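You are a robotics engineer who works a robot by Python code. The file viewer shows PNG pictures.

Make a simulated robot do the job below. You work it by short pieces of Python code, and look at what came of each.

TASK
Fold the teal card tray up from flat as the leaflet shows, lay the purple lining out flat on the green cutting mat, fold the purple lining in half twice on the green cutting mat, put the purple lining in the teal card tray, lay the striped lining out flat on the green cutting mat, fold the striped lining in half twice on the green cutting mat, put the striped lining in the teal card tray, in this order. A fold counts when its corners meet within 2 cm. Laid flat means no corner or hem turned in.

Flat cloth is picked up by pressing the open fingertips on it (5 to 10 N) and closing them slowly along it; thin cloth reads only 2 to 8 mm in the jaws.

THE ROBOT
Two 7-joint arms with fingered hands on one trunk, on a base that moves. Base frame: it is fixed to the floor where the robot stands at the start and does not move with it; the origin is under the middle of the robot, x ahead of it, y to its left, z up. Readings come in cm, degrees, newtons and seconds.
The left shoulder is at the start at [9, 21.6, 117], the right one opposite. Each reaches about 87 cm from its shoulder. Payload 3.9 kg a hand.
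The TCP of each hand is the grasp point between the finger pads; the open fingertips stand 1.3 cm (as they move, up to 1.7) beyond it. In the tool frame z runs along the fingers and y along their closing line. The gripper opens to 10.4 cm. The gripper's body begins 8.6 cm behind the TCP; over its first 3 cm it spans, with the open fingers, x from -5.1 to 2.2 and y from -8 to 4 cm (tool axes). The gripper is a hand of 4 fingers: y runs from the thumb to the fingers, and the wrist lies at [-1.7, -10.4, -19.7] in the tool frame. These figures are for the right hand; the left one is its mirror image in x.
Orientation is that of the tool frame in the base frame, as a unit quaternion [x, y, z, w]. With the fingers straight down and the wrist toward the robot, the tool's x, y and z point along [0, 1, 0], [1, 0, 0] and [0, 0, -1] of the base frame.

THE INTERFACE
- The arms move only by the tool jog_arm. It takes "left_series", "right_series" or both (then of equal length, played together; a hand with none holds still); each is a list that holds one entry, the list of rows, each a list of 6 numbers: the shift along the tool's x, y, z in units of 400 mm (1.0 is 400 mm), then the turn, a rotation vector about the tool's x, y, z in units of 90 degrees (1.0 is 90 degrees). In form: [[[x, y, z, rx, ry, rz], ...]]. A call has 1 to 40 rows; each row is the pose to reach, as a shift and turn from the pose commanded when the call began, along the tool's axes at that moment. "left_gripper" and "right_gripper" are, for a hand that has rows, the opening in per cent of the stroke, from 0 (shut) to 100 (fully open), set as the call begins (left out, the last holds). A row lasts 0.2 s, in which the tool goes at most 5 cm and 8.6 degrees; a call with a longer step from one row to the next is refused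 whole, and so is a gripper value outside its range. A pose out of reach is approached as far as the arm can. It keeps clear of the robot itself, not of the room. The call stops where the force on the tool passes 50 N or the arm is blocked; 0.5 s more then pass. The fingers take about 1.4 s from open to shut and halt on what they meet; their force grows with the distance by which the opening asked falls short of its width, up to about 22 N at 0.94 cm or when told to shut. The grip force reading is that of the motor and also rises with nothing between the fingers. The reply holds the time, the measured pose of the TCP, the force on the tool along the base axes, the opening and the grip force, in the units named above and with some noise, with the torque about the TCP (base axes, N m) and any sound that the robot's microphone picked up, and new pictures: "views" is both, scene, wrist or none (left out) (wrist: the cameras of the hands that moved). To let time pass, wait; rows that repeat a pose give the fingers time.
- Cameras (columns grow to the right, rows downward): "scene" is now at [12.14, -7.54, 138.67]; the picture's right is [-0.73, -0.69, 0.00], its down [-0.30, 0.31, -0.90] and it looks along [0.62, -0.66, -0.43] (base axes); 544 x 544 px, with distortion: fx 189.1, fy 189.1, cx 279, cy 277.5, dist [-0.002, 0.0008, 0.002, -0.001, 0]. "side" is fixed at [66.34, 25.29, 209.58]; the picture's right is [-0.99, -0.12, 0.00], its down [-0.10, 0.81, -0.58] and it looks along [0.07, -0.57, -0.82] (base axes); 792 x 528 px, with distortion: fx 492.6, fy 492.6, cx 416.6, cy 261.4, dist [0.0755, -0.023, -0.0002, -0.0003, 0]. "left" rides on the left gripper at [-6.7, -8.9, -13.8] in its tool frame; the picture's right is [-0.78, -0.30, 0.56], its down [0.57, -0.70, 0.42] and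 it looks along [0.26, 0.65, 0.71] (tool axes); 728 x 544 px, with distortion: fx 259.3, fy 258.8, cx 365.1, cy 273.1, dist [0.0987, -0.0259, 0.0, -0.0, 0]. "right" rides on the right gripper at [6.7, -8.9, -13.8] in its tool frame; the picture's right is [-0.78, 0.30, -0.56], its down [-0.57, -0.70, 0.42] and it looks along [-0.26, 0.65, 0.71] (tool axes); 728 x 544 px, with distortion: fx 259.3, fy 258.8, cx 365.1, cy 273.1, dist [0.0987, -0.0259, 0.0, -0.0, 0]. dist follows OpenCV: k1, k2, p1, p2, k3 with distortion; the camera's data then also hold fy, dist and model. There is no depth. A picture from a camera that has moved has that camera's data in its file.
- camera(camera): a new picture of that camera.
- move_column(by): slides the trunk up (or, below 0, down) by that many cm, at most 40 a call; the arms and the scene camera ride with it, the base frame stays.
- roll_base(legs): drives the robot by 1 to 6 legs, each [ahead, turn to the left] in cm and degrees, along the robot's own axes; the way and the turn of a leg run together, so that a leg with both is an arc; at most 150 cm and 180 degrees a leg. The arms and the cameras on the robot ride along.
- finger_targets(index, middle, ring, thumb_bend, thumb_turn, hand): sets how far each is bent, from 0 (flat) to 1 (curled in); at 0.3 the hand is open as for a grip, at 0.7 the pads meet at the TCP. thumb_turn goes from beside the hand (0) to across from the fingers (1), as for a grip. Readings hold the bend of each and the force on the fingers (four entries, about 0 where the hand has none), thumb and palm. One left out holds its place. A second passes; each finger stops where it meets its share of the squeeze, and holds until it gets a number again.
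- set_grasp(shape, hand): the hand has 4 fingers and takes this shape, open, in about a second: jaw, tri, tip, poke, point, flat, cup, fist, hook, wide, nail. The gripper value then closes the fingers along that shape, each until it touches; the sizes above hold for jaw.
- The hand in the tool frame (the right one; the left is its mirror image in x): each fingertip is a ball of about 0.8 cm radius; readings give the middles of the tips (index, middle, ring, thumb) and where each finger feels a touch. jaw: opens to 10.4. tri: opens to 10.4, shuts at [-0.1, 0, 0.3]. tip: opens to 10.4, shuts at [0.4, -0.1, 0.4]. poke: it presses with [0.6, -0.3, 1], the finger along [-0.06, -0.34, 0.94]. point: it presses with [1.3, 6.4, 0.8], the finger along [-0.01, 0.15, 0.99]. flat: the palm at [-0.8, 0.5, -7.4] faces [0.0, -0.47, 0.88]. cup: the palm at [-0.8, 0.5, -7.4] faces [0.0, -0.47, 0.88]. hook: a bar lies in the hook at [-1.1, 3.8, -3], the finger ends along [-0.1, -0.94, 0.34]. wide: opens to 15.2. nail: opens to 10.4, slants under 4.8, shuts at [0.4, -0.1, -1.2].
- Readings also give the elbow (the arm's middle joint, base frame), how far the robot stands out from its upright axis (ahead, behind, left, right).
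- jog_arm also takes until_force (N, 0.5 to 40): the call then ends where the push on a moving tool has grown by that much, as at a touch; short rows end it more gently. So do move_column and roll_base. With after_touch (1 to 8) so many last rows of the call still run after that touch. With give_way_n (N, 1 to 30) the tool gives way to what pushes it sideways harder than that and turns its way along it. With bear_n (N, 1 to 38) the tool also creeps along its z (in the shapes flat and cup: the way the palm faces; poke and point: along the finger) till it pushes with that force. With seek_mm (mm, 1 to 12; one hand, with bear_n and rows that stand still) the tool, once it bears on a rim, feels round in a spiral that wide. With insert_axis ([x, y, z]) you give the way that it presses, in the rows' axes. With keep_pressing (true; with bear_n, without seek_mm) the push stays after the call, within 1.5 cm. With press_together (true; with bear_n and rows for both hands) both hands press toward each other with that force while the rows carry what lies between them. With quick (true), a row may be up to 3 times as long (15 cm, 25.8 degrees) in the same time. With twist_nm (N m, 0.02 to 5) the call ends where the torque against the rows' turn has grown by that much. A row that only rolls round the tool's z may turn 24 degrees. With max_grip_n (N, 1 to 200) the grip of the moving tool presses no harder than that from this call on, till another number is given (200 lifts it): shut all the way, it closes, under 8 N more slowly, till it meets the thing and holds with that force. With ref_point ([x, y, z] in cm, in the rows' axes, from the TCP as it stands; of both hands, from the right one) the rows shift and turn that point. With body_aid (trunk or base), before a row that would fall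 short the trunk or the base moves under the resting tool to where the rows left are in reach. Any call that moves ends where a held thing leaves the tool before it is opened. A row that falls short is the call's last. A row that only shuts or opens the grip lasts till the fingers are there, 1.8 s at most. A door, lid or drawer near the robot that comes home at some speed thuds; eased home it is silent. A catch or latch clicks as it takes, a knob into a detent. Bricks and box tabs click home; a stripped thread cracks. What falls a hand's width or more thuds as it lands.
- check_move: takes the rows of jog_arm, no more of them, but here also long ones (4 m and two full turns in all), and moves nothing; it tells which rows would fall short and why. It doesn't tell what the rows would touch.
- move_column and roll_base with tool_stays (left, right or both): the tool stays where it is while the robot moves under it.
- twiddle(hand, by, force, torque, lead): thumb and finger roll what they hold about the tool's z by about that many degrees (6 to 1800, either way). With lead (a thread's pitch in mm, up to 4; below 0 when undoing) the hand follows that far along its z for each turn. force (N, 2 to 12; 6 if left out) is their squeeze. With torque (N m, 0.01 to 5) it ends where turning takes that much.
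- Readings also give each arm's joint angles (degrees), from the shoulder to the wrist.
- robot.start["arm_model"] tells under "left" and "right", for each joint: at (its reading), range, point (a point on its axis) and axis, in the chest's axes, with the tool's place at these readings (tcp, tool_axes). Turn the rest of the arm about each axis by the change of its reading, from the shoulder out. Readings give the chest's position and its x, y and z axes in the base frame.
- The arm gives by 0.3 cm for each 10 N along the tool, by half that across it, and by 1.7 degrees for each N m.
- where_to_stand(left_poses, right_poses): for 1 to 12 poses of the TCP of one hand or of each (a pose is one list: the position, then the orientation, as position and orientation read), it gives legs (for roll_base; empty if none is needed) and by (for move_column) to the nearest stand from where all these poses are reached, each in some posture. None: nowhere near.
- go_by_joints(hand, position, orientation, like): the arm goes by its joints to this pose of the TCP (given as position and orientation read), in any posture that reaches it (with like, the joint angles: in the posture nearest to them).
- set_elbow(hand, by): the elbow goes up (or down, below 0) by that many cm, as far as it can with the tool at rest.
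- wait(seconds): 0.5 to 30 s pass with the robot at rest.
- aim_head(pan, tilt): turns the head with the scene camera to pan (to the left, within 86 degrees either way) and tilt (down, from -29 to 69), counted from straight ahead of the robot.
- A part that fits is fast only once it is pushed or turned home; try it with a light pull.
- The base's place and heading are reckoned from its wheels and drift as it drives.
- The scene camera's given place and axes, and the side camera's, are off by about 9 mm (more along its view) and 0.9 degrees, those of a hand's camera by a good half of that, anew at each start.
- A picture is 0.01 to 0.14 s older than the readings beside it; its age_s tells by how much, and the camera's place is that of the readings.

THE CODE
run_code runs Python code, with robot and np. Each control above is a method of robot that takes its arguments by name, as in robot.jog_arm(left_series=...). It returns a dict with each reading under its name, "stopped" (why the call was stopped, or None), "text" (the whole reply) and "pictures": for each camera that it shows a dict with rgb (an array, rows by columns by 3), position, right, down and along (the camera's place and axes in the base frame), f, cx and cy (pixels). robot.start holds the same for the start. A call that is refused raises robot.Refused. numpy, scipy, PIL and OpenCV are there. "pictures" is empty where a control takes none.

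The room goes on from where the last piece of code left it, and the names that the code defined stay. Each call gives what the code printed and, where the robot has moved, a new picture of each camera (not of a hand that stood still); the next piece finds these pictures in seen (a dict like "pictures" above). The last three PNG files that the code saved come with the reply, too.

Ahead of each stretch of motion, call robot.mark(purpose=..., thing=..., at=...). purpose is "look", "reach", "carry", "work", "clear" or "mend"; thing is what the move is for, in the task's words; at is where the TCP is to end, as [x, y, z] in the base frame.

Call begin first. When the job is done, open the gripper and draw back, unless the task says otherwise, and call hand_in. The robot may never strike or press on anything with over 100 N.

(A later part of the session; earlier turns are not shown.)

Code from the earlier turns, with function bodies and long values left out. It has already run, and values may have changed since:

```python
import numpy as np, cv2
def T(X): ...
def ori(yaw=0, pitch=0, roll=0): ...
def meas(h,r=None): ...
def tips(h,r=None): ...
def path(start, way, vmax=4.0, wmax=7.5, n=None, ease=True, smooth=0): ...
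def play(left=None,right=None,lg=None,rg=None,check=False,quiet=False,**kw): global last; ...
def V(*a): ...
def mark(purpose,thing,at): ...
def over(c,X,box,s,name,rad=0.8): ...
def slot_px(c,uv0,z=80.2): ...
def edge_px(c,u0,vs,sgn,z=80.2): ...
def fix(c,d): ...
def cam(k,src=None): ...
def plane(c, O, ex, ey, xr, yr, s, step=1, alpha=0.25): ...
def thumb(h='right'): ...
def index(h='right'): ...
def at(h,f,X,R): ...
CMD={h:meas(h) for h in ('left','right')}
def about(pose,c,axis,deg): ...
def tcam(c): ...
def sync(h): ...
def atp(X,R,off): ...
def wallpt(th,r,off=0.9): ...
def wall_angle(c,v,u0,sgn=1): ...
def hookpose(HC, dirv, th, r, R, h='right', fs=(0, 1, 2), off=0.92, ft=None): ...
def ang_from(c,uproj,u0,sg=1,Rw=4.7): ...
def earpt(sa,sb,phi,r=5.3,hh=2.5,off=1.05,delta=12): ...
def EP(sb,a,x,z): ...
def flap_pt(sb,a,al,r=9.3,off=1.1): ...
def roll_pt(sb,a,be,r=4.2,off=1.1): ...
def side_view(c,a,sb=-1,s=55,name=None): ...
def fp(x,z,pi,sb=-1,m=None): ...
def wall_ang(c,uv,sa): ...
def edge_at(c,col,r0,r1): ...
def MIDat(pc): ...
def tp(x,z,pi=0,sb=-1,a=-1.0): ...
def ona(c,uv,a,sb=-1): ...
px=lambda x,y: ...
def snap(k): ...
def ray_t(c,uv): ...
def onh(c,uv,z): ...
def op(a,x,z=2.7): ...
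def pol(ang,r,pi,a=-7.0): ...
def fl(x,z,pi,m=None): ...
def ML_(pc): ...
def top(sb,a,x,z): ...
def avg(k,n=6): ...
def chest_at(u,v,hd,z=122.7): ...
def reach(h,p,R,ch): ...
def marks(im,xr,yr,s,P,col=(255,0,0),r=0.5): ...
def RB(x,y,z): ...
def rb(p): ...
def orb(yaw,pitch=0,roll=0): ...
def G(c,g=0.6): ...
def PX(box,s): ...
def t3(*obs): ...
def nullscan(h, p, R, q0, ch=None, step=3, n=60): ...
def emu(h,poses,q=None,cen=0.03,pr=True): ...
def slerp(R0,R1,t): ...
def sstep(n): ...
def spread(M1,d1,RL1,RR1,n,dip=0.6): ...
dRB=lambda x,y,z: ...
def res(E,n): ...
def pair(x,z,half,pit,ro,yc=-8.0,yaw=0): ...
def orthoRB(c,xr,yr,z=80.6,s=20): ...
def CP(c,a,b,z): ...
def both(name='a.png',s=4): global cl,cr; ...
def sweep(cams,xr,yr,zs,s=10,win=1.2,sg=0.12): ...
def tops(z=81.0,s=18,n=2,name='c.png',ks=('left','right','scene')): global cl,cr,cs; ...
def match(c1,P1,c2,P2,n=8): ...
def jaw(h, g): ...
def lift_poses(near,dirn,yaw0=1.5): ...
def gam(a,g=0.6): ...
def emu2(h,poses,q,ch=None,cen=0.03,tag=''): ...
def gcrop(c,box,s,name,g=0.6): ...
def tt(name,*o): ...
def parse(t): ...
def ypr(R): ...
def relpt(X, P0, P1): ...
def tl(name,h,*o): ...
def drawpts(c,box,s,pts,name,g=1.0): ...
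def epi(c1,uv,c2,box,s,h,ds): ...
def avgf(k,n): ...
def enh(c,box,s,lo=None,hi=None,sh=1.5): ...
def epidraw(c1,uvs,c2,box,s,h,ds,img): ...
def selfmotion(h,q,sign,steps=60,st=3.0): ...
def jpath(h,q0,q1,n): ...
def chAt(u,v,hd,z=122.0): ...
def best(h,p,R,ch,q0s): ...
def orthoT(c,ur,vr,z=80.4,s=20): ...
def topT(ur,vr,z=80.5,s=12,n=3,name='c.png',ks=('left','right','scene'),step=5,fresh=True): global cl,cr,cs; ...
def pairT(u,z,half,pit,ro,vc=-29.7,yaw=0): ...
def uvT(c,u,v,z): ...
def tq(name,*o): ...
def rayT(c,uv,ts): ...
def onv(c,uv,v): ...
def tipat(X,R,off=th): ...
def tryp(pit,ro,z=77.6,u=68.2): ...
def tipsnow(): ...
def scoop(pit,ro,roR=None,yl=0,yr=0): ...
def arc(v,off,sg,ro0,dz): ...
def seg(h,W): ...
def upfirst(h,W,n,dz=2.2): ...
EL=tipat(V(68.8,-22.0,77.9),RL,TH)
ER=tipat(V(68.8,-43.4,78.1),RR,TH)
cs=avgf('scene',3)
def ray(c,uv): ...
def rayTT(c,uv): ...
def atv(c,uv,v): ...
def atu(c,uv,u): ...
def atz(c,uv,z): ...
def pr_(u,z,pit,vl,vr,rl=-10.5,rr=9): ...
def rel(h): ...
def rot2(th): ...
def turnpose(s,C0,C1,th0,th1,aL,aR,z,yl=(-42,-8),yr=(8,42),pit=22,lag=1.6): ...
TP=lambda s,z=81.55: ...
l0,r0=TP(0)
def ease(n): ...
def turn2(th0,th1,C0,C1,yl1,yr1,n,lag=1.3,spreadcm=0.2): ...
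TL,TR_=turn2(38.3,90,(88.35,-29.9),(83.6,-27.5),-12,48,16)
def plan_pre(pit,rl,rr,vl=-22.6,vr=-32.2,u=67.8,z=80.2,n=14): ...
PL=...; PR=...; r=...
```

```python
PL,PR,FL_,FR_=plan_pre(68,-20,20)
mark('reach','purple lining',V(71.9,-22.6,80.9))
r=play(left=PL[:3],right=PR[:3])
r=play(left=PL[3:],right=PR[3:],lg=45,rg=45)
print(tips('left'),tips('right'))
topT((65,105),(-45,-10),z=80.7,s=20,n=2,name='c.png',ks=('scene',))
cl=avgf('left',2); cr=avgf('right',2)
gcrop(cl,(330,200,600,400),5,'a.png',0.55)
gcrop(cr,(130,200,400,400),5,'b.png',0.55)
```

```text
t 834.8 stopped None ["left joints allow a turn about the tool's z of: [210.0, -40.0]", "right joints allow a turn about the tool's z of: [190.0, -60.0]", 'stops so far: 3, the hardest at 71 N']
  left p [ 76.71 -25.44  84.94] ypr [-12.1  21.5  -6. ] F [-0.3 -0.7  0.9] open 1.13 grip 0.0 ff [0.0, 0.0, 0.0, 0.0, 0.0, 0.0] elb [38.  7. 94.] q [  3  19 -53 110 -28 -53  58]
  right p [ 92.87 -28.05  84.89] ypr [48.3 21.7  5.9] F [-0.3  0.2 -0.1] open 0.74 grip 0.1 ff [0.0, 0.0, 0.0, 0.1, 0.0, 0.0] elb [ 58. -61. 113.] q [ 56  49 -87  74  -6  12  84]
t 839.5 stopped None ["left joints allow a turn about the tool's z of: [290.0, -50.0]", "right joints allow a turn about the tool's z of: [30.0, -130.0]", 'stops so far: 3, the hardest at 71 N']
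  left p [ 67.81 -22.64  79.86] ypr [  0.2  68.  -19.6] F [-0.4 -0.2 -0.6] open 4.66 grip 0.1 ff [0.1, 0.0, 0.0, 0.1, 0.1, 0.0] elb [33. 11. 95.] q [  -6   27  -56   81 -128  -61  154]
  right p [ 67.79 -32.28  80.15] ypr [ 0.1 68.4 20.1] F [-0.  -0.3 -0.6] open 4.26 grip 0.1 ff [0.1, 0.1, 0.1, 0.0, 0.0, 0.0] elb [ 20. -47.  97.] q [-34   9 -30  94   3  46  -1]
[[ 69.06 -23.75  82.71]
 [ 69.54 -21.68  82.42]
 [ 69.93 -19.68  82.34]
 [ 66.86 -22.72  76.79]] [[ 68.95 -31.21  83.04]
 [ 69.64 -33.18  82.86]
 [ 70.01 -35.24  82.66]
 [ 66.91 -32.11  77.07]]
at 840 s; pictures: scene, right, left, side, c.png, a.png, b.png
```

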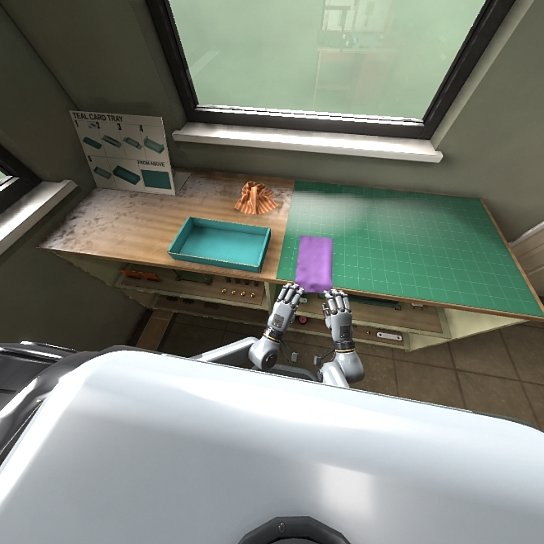

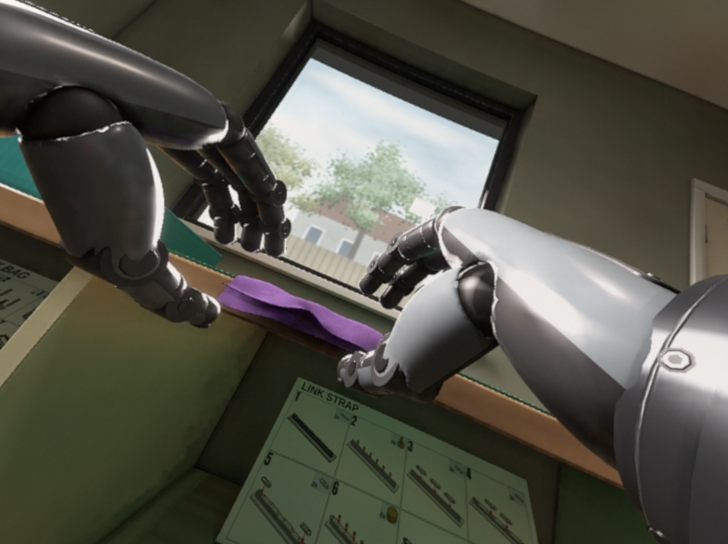

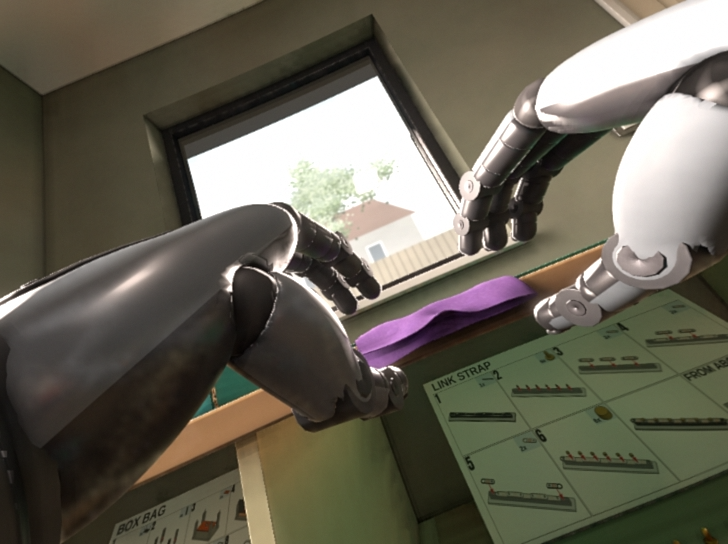

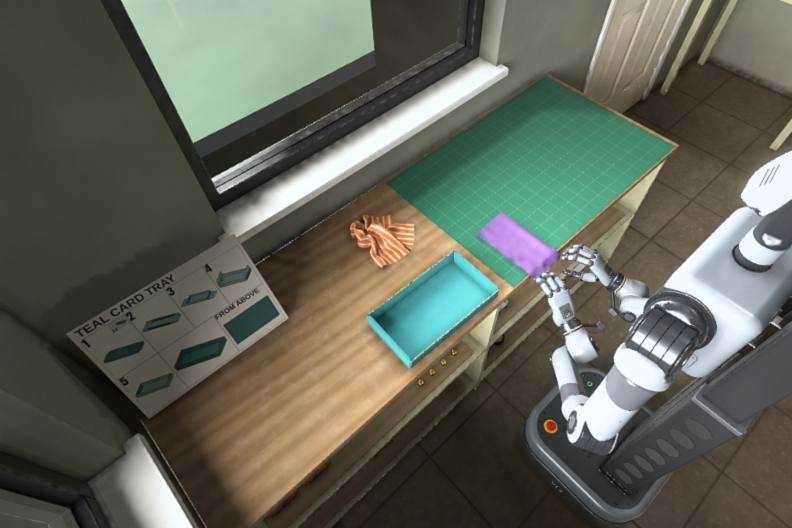

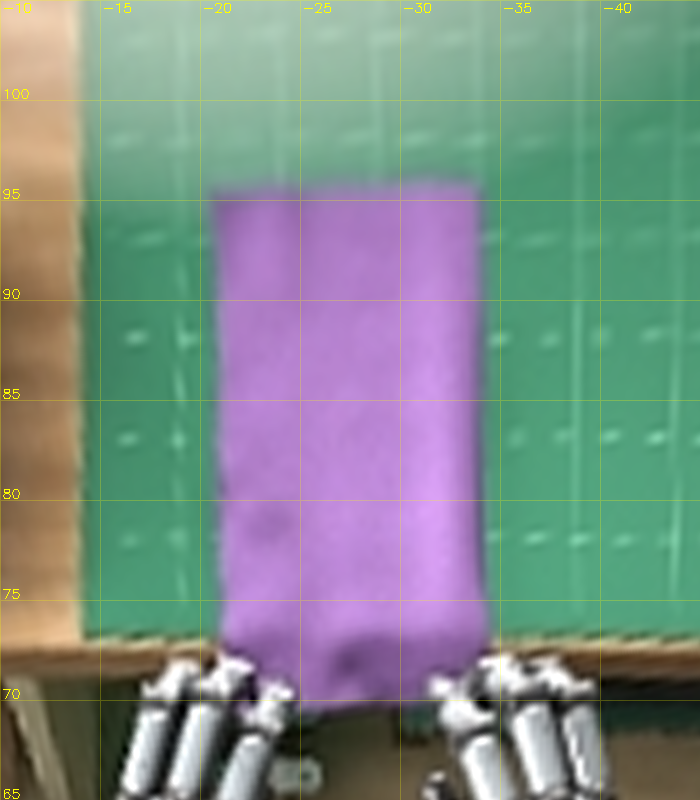

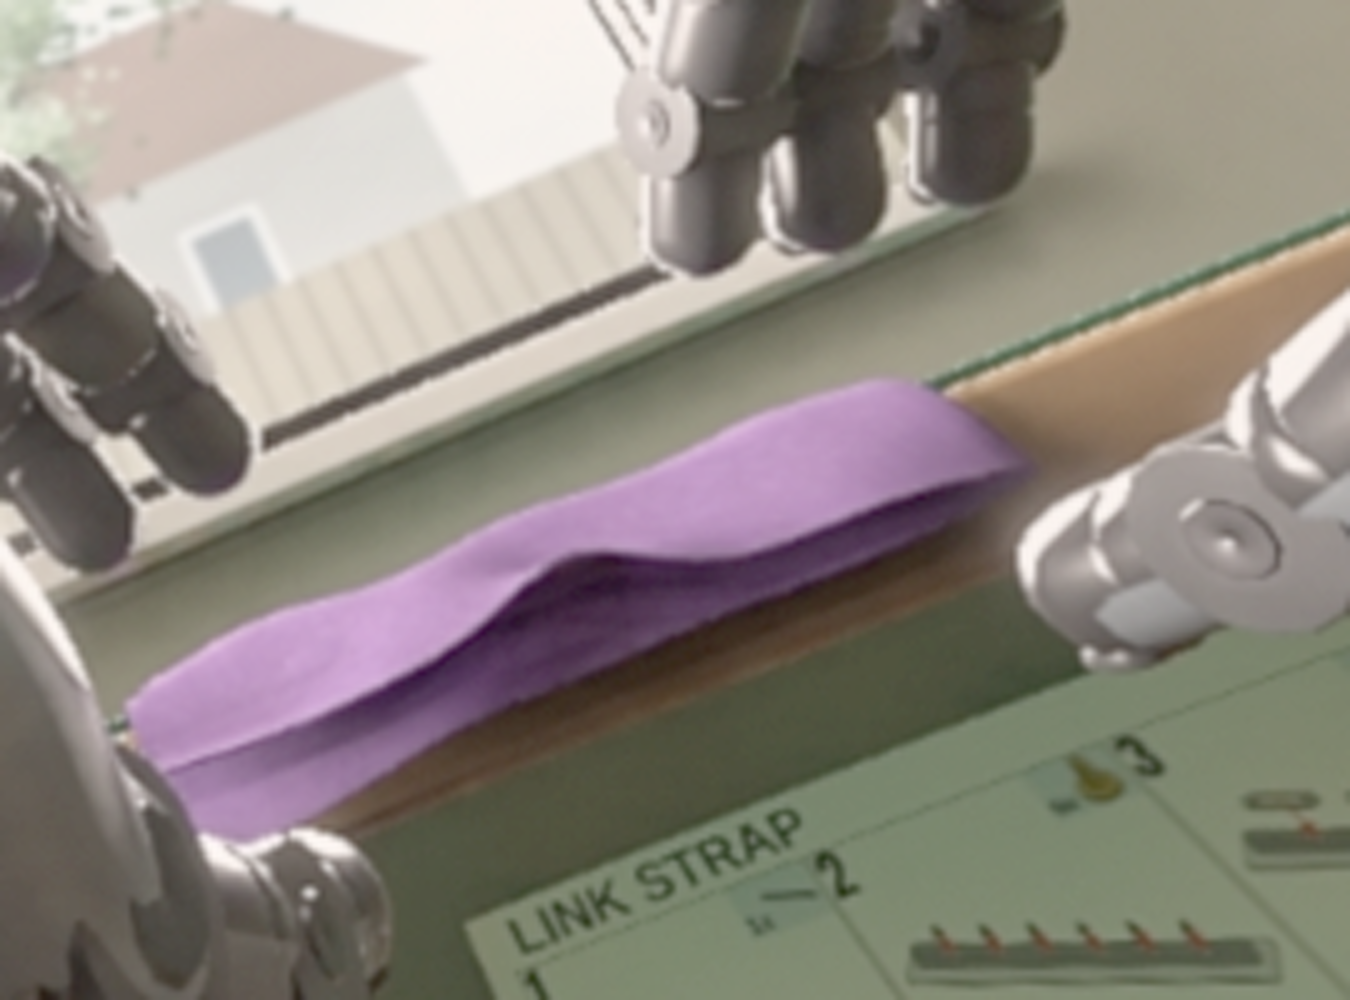

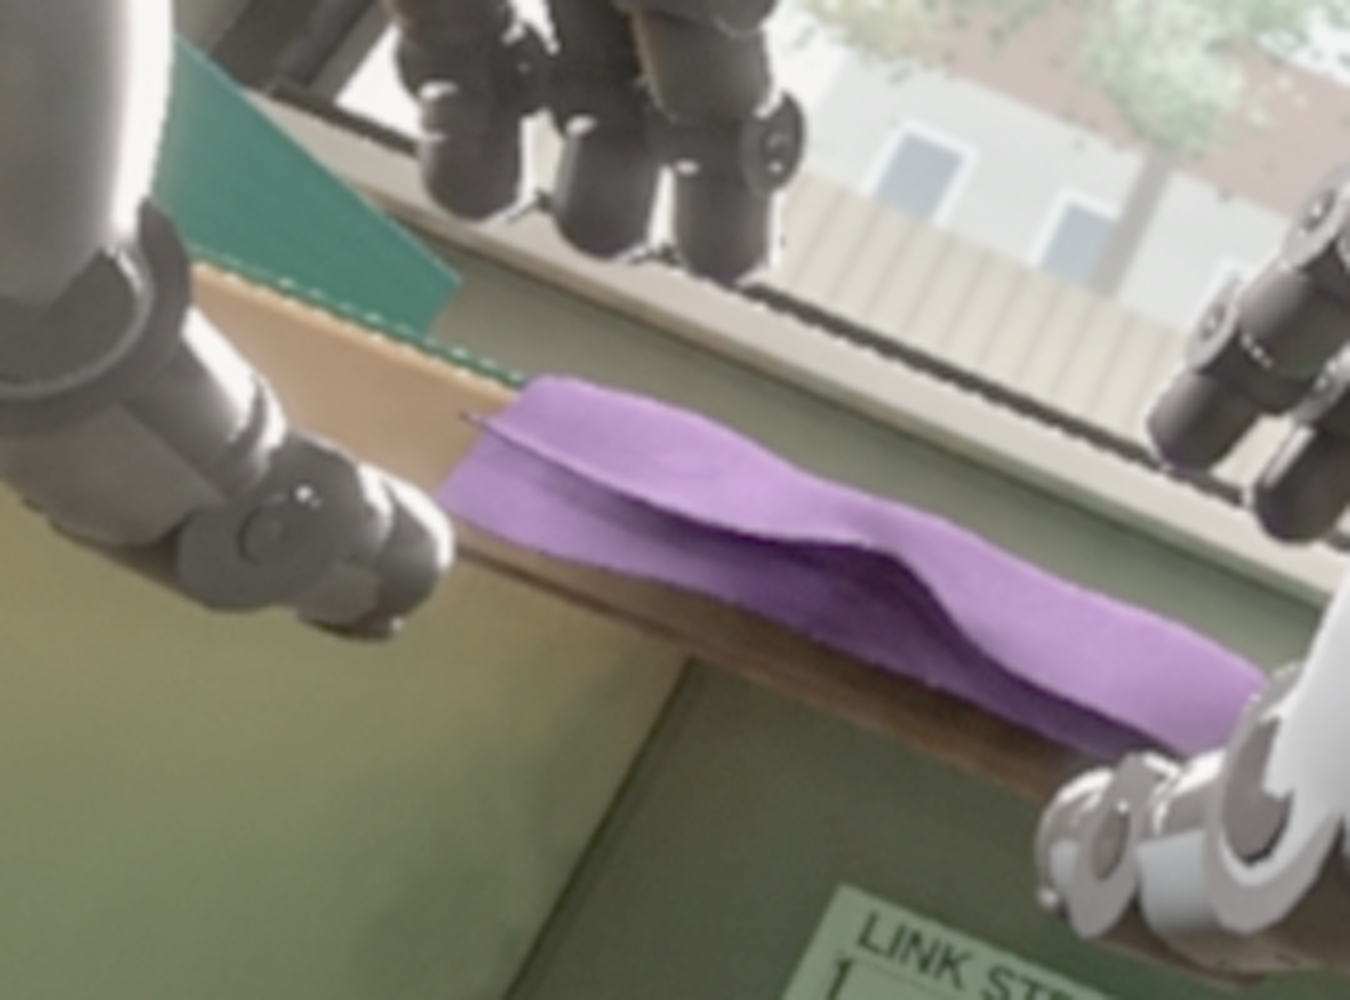

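```python
Pa=PX((330,200,600,400),5); Pb=PX((130,200,400,400),5)
tq('ripple',(cl,Pa(585,553)),(cr,Pb(885,550)))
for nm,c,uv in (('lowL',cr,Pb(438,497)),('topL',cr,Pb(462,414)),('lowL2',cr,Pb(560,555)),('lowL3',cr,Pb(700,588)),('fold',cl,Pa(1035,466)),('lowR',cl,Pa(900,545)),('lowL in cl',cl,Pa(290,828)),('lowL in cl2',cl,Pa(440,742)),('topL in cl',cl,Pa(170,772))):
    print(nm,[np.round(atu(c,uv,u),2).tolist() for u in (70.3,70.8,71.3,71.8,72.3)])
print(T(cl['position']),T(cr['position']))
print(atz(cs,uvT(cs,69.7,-26,80.7),78.5))
```

```text
ripple [ 69.75 -27.9   79.61] [0.01 0.01]
lowL [[70.3, -21.77, 77.96], [70.8, -21.54, 77.98], [71.3, -21.32, 77.99], [71.8, -21.09, 78.01], [72.3, -20.87, 78.03]]
topL [[70.3, -21.41, 79.15], [70.8, -21.17, 79.2], [71.3, -20.94, 79.25], [71.8, -20.7, 79.29], [72.3, -20.47, 79.34]]
lowL2 [[70.3, -23.67, 77.85], [70.8, -23.5, 77.87], [71.3, -23.32, 77.88], [71.8, -23.14, 77.9], [72.3, -22.97, 77.91]]
lowL3 [[70.3, -25.66, 78.16], [70.8, -25.53, 78.18], [71.3, -25.4, 78.21], [71.8, -25.27, 78.23], [72.3, -25.15, 78.25]]
fold [[70.3, -33.75, 78.51], [70.8, -34.01, 78.52], [71.3, -34.26, 78.53], [71.8, -34.52, 78.54], [72.3, -34.78, 78.55]]
lowR [[70.3, -31.72, 78.21], [70.8, -31.93, 78.22], [71.3, -32.13, 78.22], [71.8, -32.34, 78.22], [72.3, -32.54, 78.22]]
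lowL in cl [[70.3, -22.77, 77.84], [70.8, -22.74, 77.83], [71.3, -22.7, 77.83], [71.8, -22.67, 77.82], [72.3, -22.64, 77.81]]
lowL in cl2 [[70.3, -25.1, 78.1], [70.8, -25.12, 78.1], [71.3, -25.15, 78.1], [71.8, -25.18, 78.1], [72.3, -25.21, 78.1]]
topL in cl [[70.3, -21.52, 79.11], [70.8, -21.45, 79.14], [71.3, -21.38, 79.16], [71.8, -21.31, 79.19], [72.3, -21.25, 79.21]]
[ 51.51 -24.06  78.13] [ 50.26 -30.77  77.26]
[ 70.81 -26.19  78.5 ]
at 840 s; pictures: none, as the robot has not moved
```

```python
RL=ori(0,68,-20); RR=ori(0,68,20)
WL=[(V(69.3,-22.9,79.9),RL),(V(72.6,-23.1,79.7),RL)]; WR=[(V(69.3,-32.1,79.8),RR),(V(72.6,-32.1,79.6),RR)]
PL=path(CMD['left'],WL,n=5); PR=path(CMD['right'],WR,n=5)
# check the whole rest from this posture
fl=[(V(72.6,-23,78.2),RL),(V(71.9,-23,80.9),RL),(V(72.2,-23,82.6),RL),(V(74.5,-23,85.5),ori(0,50,-20)),(V(79,-23,88),ori(0,30,-20)),(V(84,-23,89),ori(0,12,-20)),(V(89,-23,87),ori(0,0,-20)),(V(95,-23,82.6),ori(0,-10,-20))]
fr=[(V(p[0],-32.2,p[2]),ori(0,ypr(R)[1],20)) for p,R in fl]
r=play(left=PL+path(WL[-1],fl,n=26),right=PR+path(WR[-1],fr,n=26),check=True,quiet=True)
if 'every row' in r['text']:
    mark('reach','purple lining',V(72.6,-23.1,78.2))
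    r=play(left=PL,right=PR,lg=60,rg=60)
    print(tips('left'),tips('right'))
    cl=avgf('left',1); cr=avgf('right',1)
    gcrop(cl,(330,200,600,400),4,'a.png',0.55)
    gcrop(cr,(130,200,400,400),4,'b.png',0.55)
```

```text
every row is in reach
left fingertips at the last pose, as now bent (base frame): [[59.7, -81.4, 81.7], [60.8, -79.8, 81.0], [62.2, -78.2, 80.7], [55.5, -76.7, 82.6]]
right fingertips at the last pose, as now bent (base frame): [[55.0, -87.0, 82.0], [53.7, -88.5, 81.3], [52.3, -90.0, 81.0], [49.6, -83.7, 82.8]]
t 840.9 stopped None ["left joints allow a turn about the tool's z of: [310.0, -40.0]", "right joints allow a turn about the tool's z of: [40.0, -130.0]", 'stops so far: 3, the hardest at 71 N']
  left p [ 72.63 -22.97  79.4 ] ypr [  0.2  68.  -19.6] F [-0.1  0.1  0.6] open 6.02 grip 0.0 ff [0.0, 0.0, 0.1, 0.1, 0.0, 0.0] elb [36. 10. 95.] q [   0   24  -55   75 -127  -58  156]
  right p [ 72.61 -32.22  79.42] ypr [ 0.1 68.4 20.1] F [-0.1  0.  -0.2] open 6.34 grip 0.1 ff [0.0, 0.0, 0.0, 0.0, 0.0, 0.0] elb [ 24. -49.  95.] q [-24  12 -32  91  14  43  -7]
[[ 74.16 -24.06  83.03]
 [ 74.76 -22.1   82.69]
 [ 75.09 -19.9   82.62]
 [ 71.37 -23.05  75.6 ]] [[ 74.06 -31.13  83.01]
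 [ 74.65 -33.12  82.65]
 [ 75.08 -35.28  82.64]
 [ 71.38 -32.17  75.63]]
at 841 s; pictures: scene, right, left, side, a.png, b.png
```

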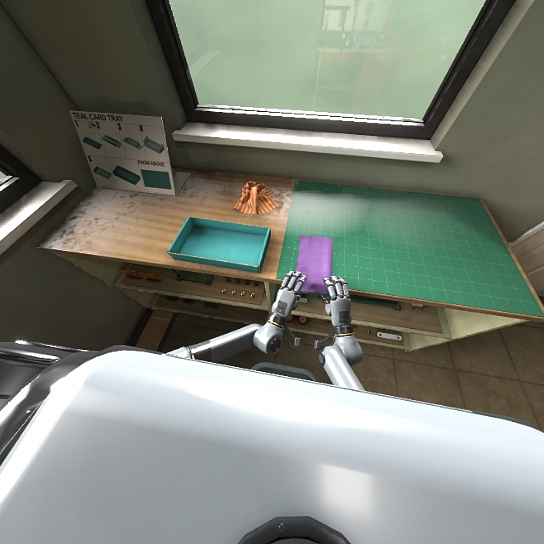

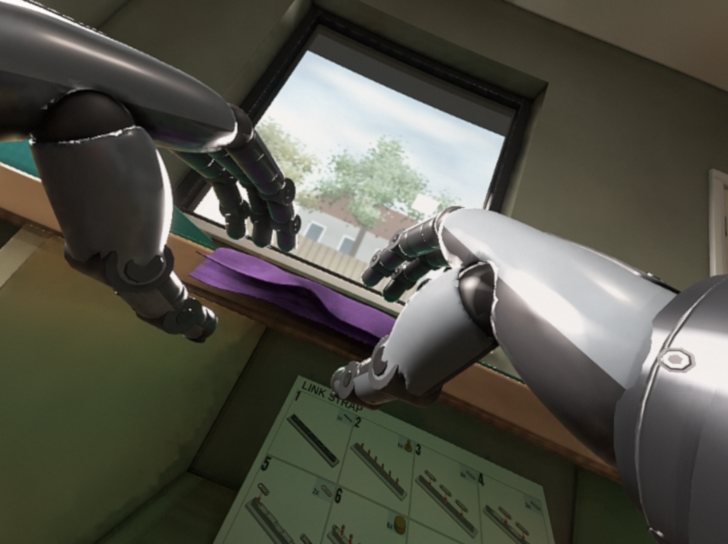

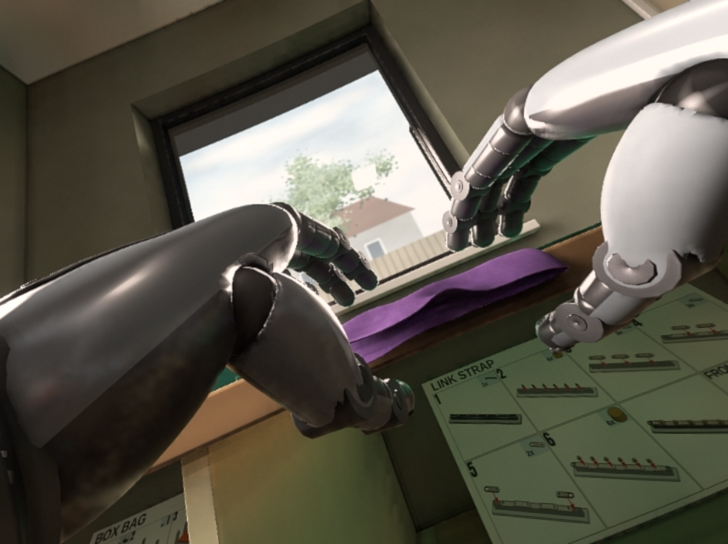

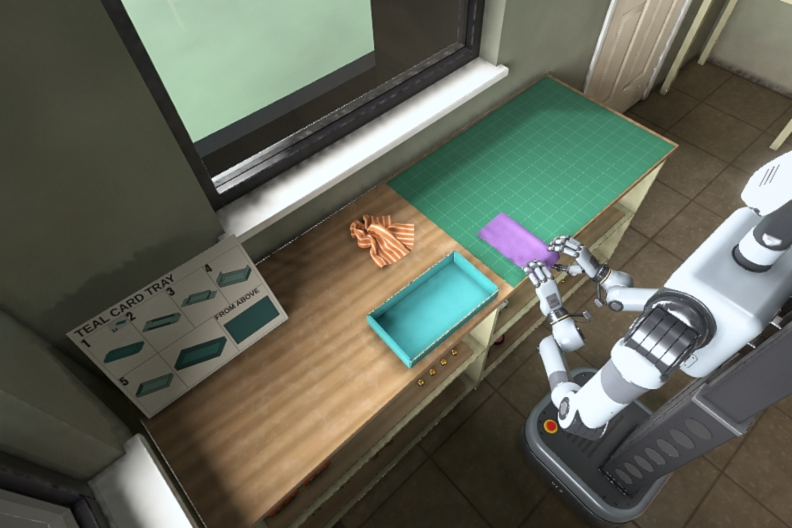

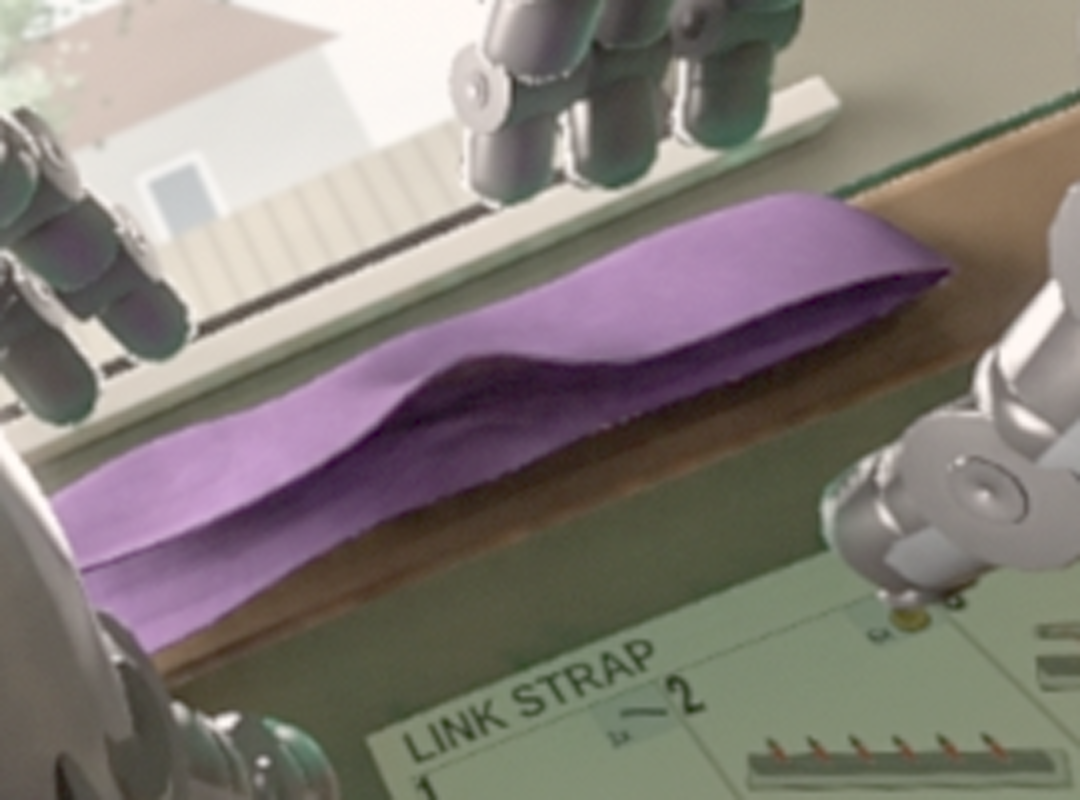

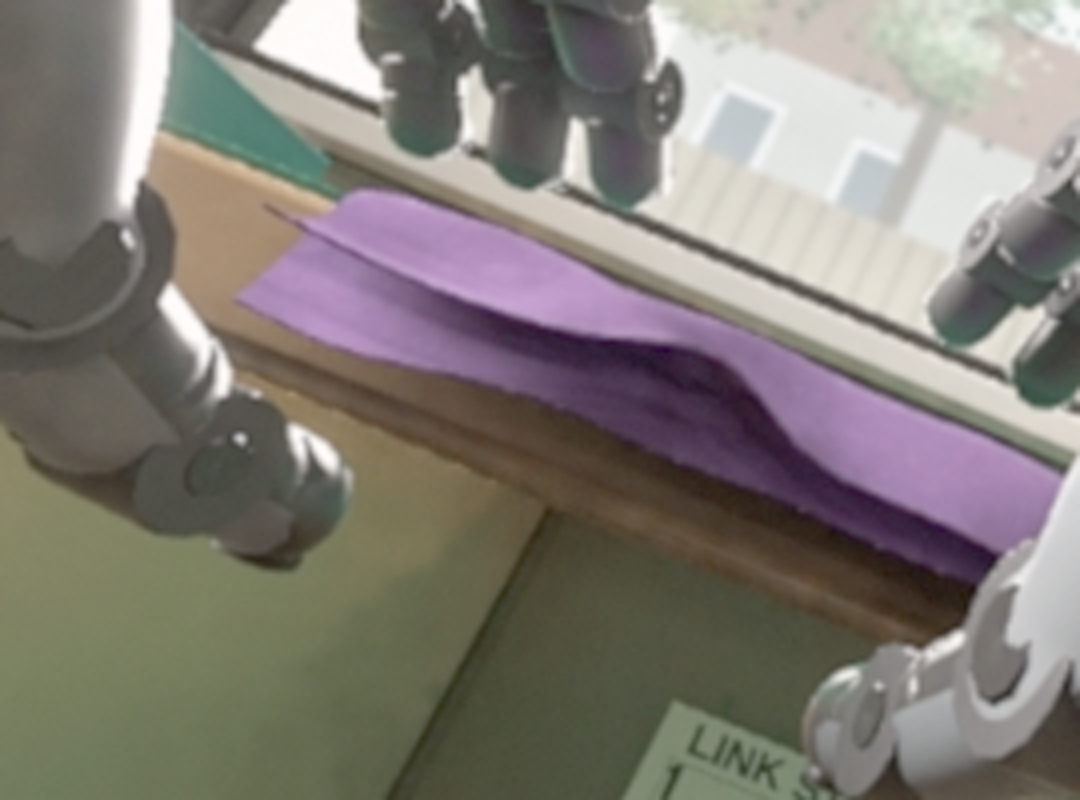

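```python
pl0,Rl0=CMD['left']; pr0,Rr0=CMD['right']
def nud(p,R,dz,du):
    a=p+V(0,0,-dz)
    return [(p+V(0,0,-dz*0.5),R),(p+V(0,0,-dz*0.9),R),(a,R),(a,R)]+[(a+V(du*k/4,0,0),R) for k in (1,2,3,4)]
mark('work','purple lining',pl0+V(1.1,0,-1.55))
r=play(left=nud(pl0,Rl0,1.55,1.15),right=nud(pr0,Rr0,1.5,0.8))
print(tips('left'),tips('right'))
topT((65,105),(-45,-10),z=80.7,s=16,n=2,name='c.png',ks=('scene',))
cl=avgf('left',1); cr=avgf('right',1)
gcrop(cl,(330,180,600,380),4,'a.png',0.55)
gcrop(cr,(130,180,400,380),4,'b.png',0.55)
```

```text
t 842.8 stopped None ["left joints allow a turn about the tool's z of: [310.0, -40.0]", "right joints allow a turn about the tool's z of: [40.0, -140.0]", 'stops so far: 3, the hardest at 71 N']
  left p [ 73.64 -22.96  77.91] ypr [  0.2  68.  -19.6] F [-0.7 -0.6  0.8] open 6.12 grip 0.1 ff [0.0, 0.0, 0.1, 0.0, 0.0, 0.0] elb [38.  9. 95.] q [   2   22  -55   70 -128  -60  159]
  right p [ 73.53 -32.21  78.02] ypr [ 0.3 68.2 20. ] F [-0.4 -0.3 -0.1] open 6.34 grip 0.0 ff [0.0, 0.0, 0.1, 0.1, 0.1, 0.0] elb [ 25. -49.  95.] q [-21  12 -32  87  15  45  -7]
[[ 75.17 -24.05  81.54]
 [ 75.92 -22.14  81.23]
 [ 76.09 -19.89  81.13]
 [ 72.38 -23.04  74.11]] [[ 74.99 -31.12  81.6 ]
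 [ 75.63 -33.16  81.42]
 [ 76.02 -35.27  81.24]
 [ 72.29 -32.17  74.23]]
at 843 s; pictures: scene, right, left, side, c.png, a.png, b.png
```

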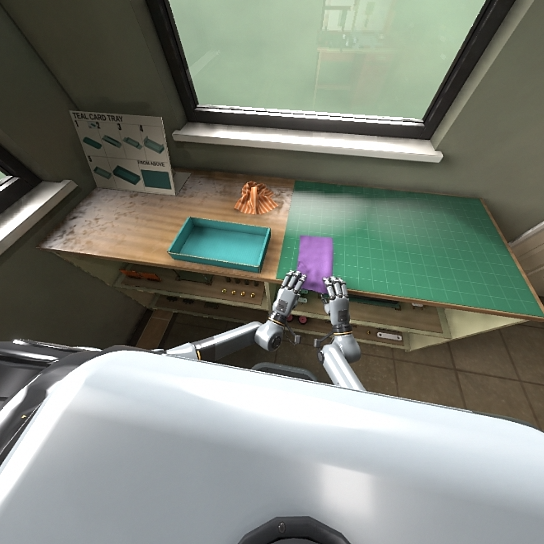

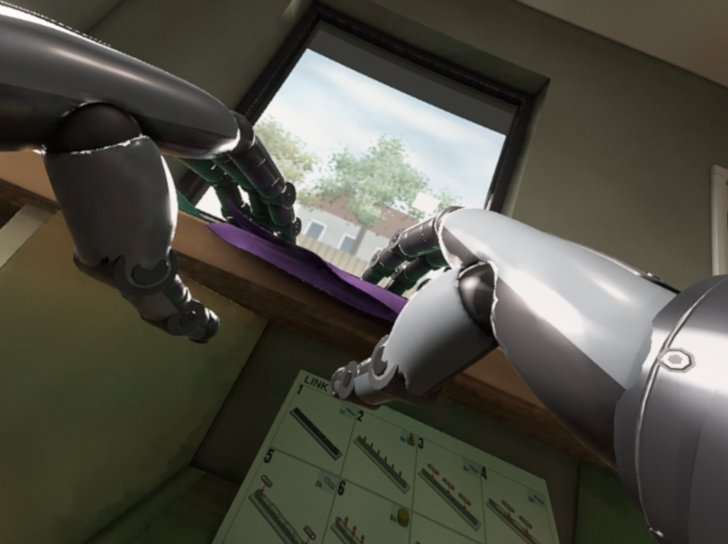

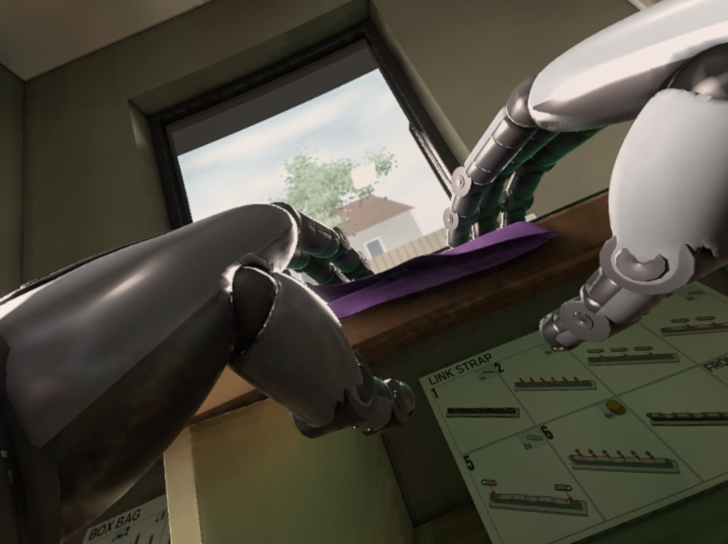

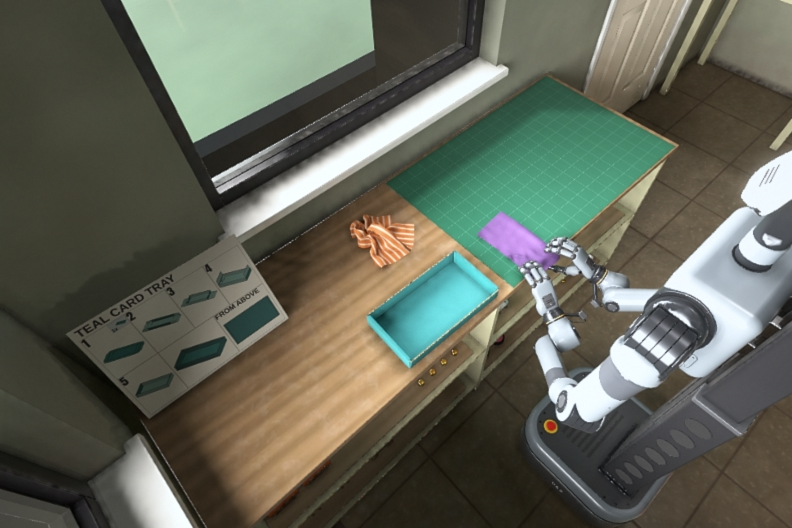

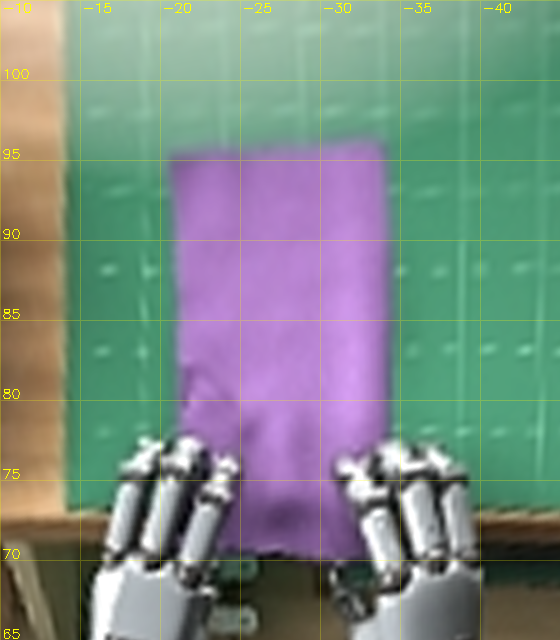

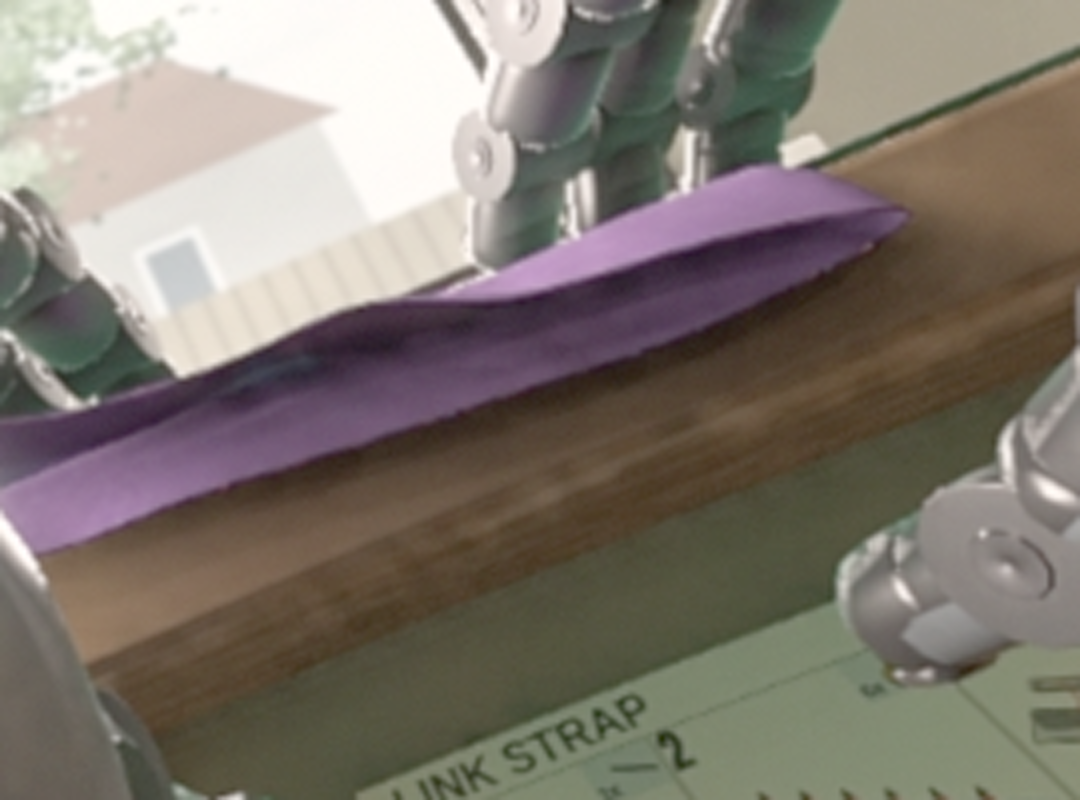

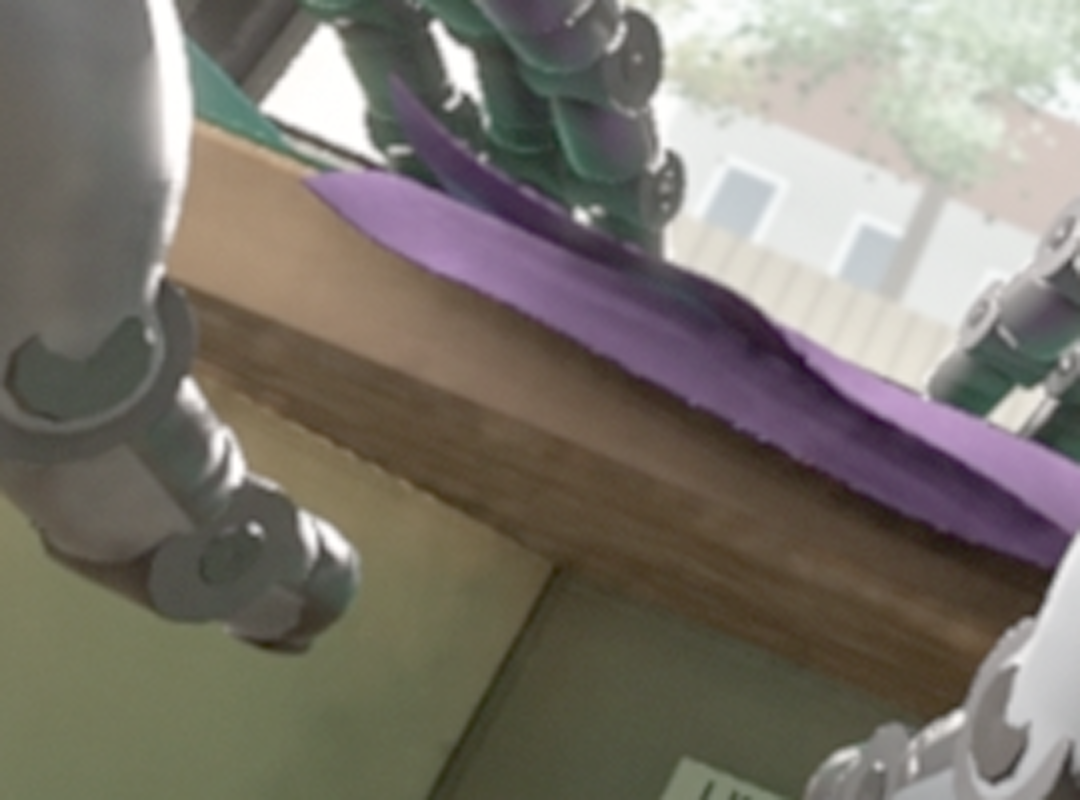

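```python
print(jaw(35) if True else '')
pl0,Rl0=CMD['left']; pr0,Rr0=CMD['right']
mark('reach','purple lining',V(72,-23,81))
r=play(left=[(pl0+V(0,0,0.9),Rl0),(pl0+V(-0.3,0,1.7),Rl0)],right=[(pr0+V(0,0,0.9),Rr0),(pr0+V(-0.3,0,1.7),Rr0)])
T35=V(0,-2.75,0.42)
EL=tipat(V(71.45,-22.95,77.2),Rl0,T35); ER=tipat(V(71.45,-32.3,77.0),Rr0,T35)
print(EL[0],ER[0])
r=play(left=path(CMD['left'],[(EL[0]+V(0,0,0.4),Rl0)],n=3),right=path(CMD['right'],[(ER[0]+V(0,0,0.4),Rr0)],n=3),lg=35,rg=35)
print(tips('left'),tips('right'))
cl0,cr0=cl,cr
topT((65,105),(-45,-10),z=80.7,s=16,n=2,name='c.png',ks=('scene',))
cl=avgf('left',1); cr=avgf('right',1)
gcrop(cl,(330,200,600,400),4,'a.png',0.55)
gcrop(cr,(130,200,400,400),4,'b.png',0.55)
```

```text
Traceback (most recent call last):
  File "code349", line 1, in <module>
    print(jaw(35) if True else '')
          ~~~^^^^
TypeError: jaw() missing 1 required positional argument: 'g'
at 843 s; pictures: none, as the robot has not moved
```

```python
pl0,Rl0=CMD['left']; pr0,Rr0=CMD['right']
mark('reach','purple lining',V(72,-23,81))
r=play(left=[(pl0+V(0,0,0.9),Rl0),(pl0+V(-0.3,0,1.7),Rl0)],right=[(pr0+V(0,0,0.9),Rr0),(pr0+V(-0.3,0,1.7),Rr0)])
T35=V(0,-2.75,0.42)
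EL=tipat(V(71.45,-22.95,77.2),Rl0,T35); ER=tipat(V(71.45,-32.3,77.0),Rr0,T35)
print(EL[0],ER[0])
r=play(left=path(CMD['left'],[(EL[0]+V(0,0,0.4),Rl0)],n=3),right=path(CMD['right'],[(ER[0]+V(0,0,0.4),Rr0)],n=3),lg=35,rg=35)
print(tips('left'),tips('right'))
cl0,cr0=cl,cr
topT((65,105),(-45,-10),z=80.7,s=16,n=2,name='c.png',ks=('scene',))
cl=avgf('left',1); cr=avgf('right',1)
gcrop(cl,(330,200,600,400),4,'a.png',0.55)
gcrop(cr,(130,200,400,400),4,'b.png',0.55)
```

```text
t 843.6 stopped None ["left joints allow a turn about the tool's z of: [310.0, -40.0]", "right joints allow a turn about the tool's z of: [40.0, -130.0]", 'stops so far: 3, the hardest at 71 N']
  left p [ 73.5  -23.01  79.59] ypr [ -0.1  67.8 -19.4] F [ 0.5 -0.1 -0.1] open 6.12 grip 0.0 ff [0.1, 0.0, 0.1, 0.1, 0.0, 0.0] elb [37. 10. 95.] q [   1   24  -55   75 -126  -58  156]
  right p [ 73.15 -32.26  79.66] ypr [ 0.2 68.3 19.9] F [ 0.2 -0.4  0.9] open 6.34 grip 0.1 ff [0.0, 0.1, 0.1, 0.0, 0.0, 0.0] elb [ 24. -49.  95.] q [-24  12 -32  91  14  42  -7]
[ 72.11 -22.81  79.9 ] [ 72.11 -32.44  79.7 ]
t 844.7 stopped None ["left joints allow a turn about the tool's z of: [310.0, -50.0]", "right joints allow a turn about the tool's z of: [40.0, -130.0]", 'stops so far: 3, the hardest at 71 N']
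  left p [ 72.14 -22.71  79.97] ypr [  0.1  67.8 -19.5] F [0.4 0.8 0. ] open 3.79 grip 0.1 ff [0.0, 0.0, 0.0, 0.0, 0.0, 0.0] elb [36. 10. 95.] q [  -1   25  -56   77 -126  -58  155]
  right p [ 72.2  -32.51  80.03] ypr [ 0.1 68.4 20.1] F [-0.3 -0.5 -0.2] open 3.65 grip 0.1 ff [0.0, 0.0, 0.0, 0.1, 0.1, 0.0] elb [ 23. -49.  96.] q [-26  13 -32  93  14  43  -6]
[[ 73.19 -23.66  82.4 ]
 [ 73.88 -21.81  82.25]
 [ 74.1  -19.67  81.86]
 [ 71.44 -22.79  77.4 ]] [[ 73.21 -31.53  82.37]
 [ 73.73 -33.39  82.27]
 [ 74.13 -35.46  82.08]
 [ 71.4  -32.29  77.46]]
at 845 s; pictures: scene, right, left, side, c.png, a.png, b.png
```

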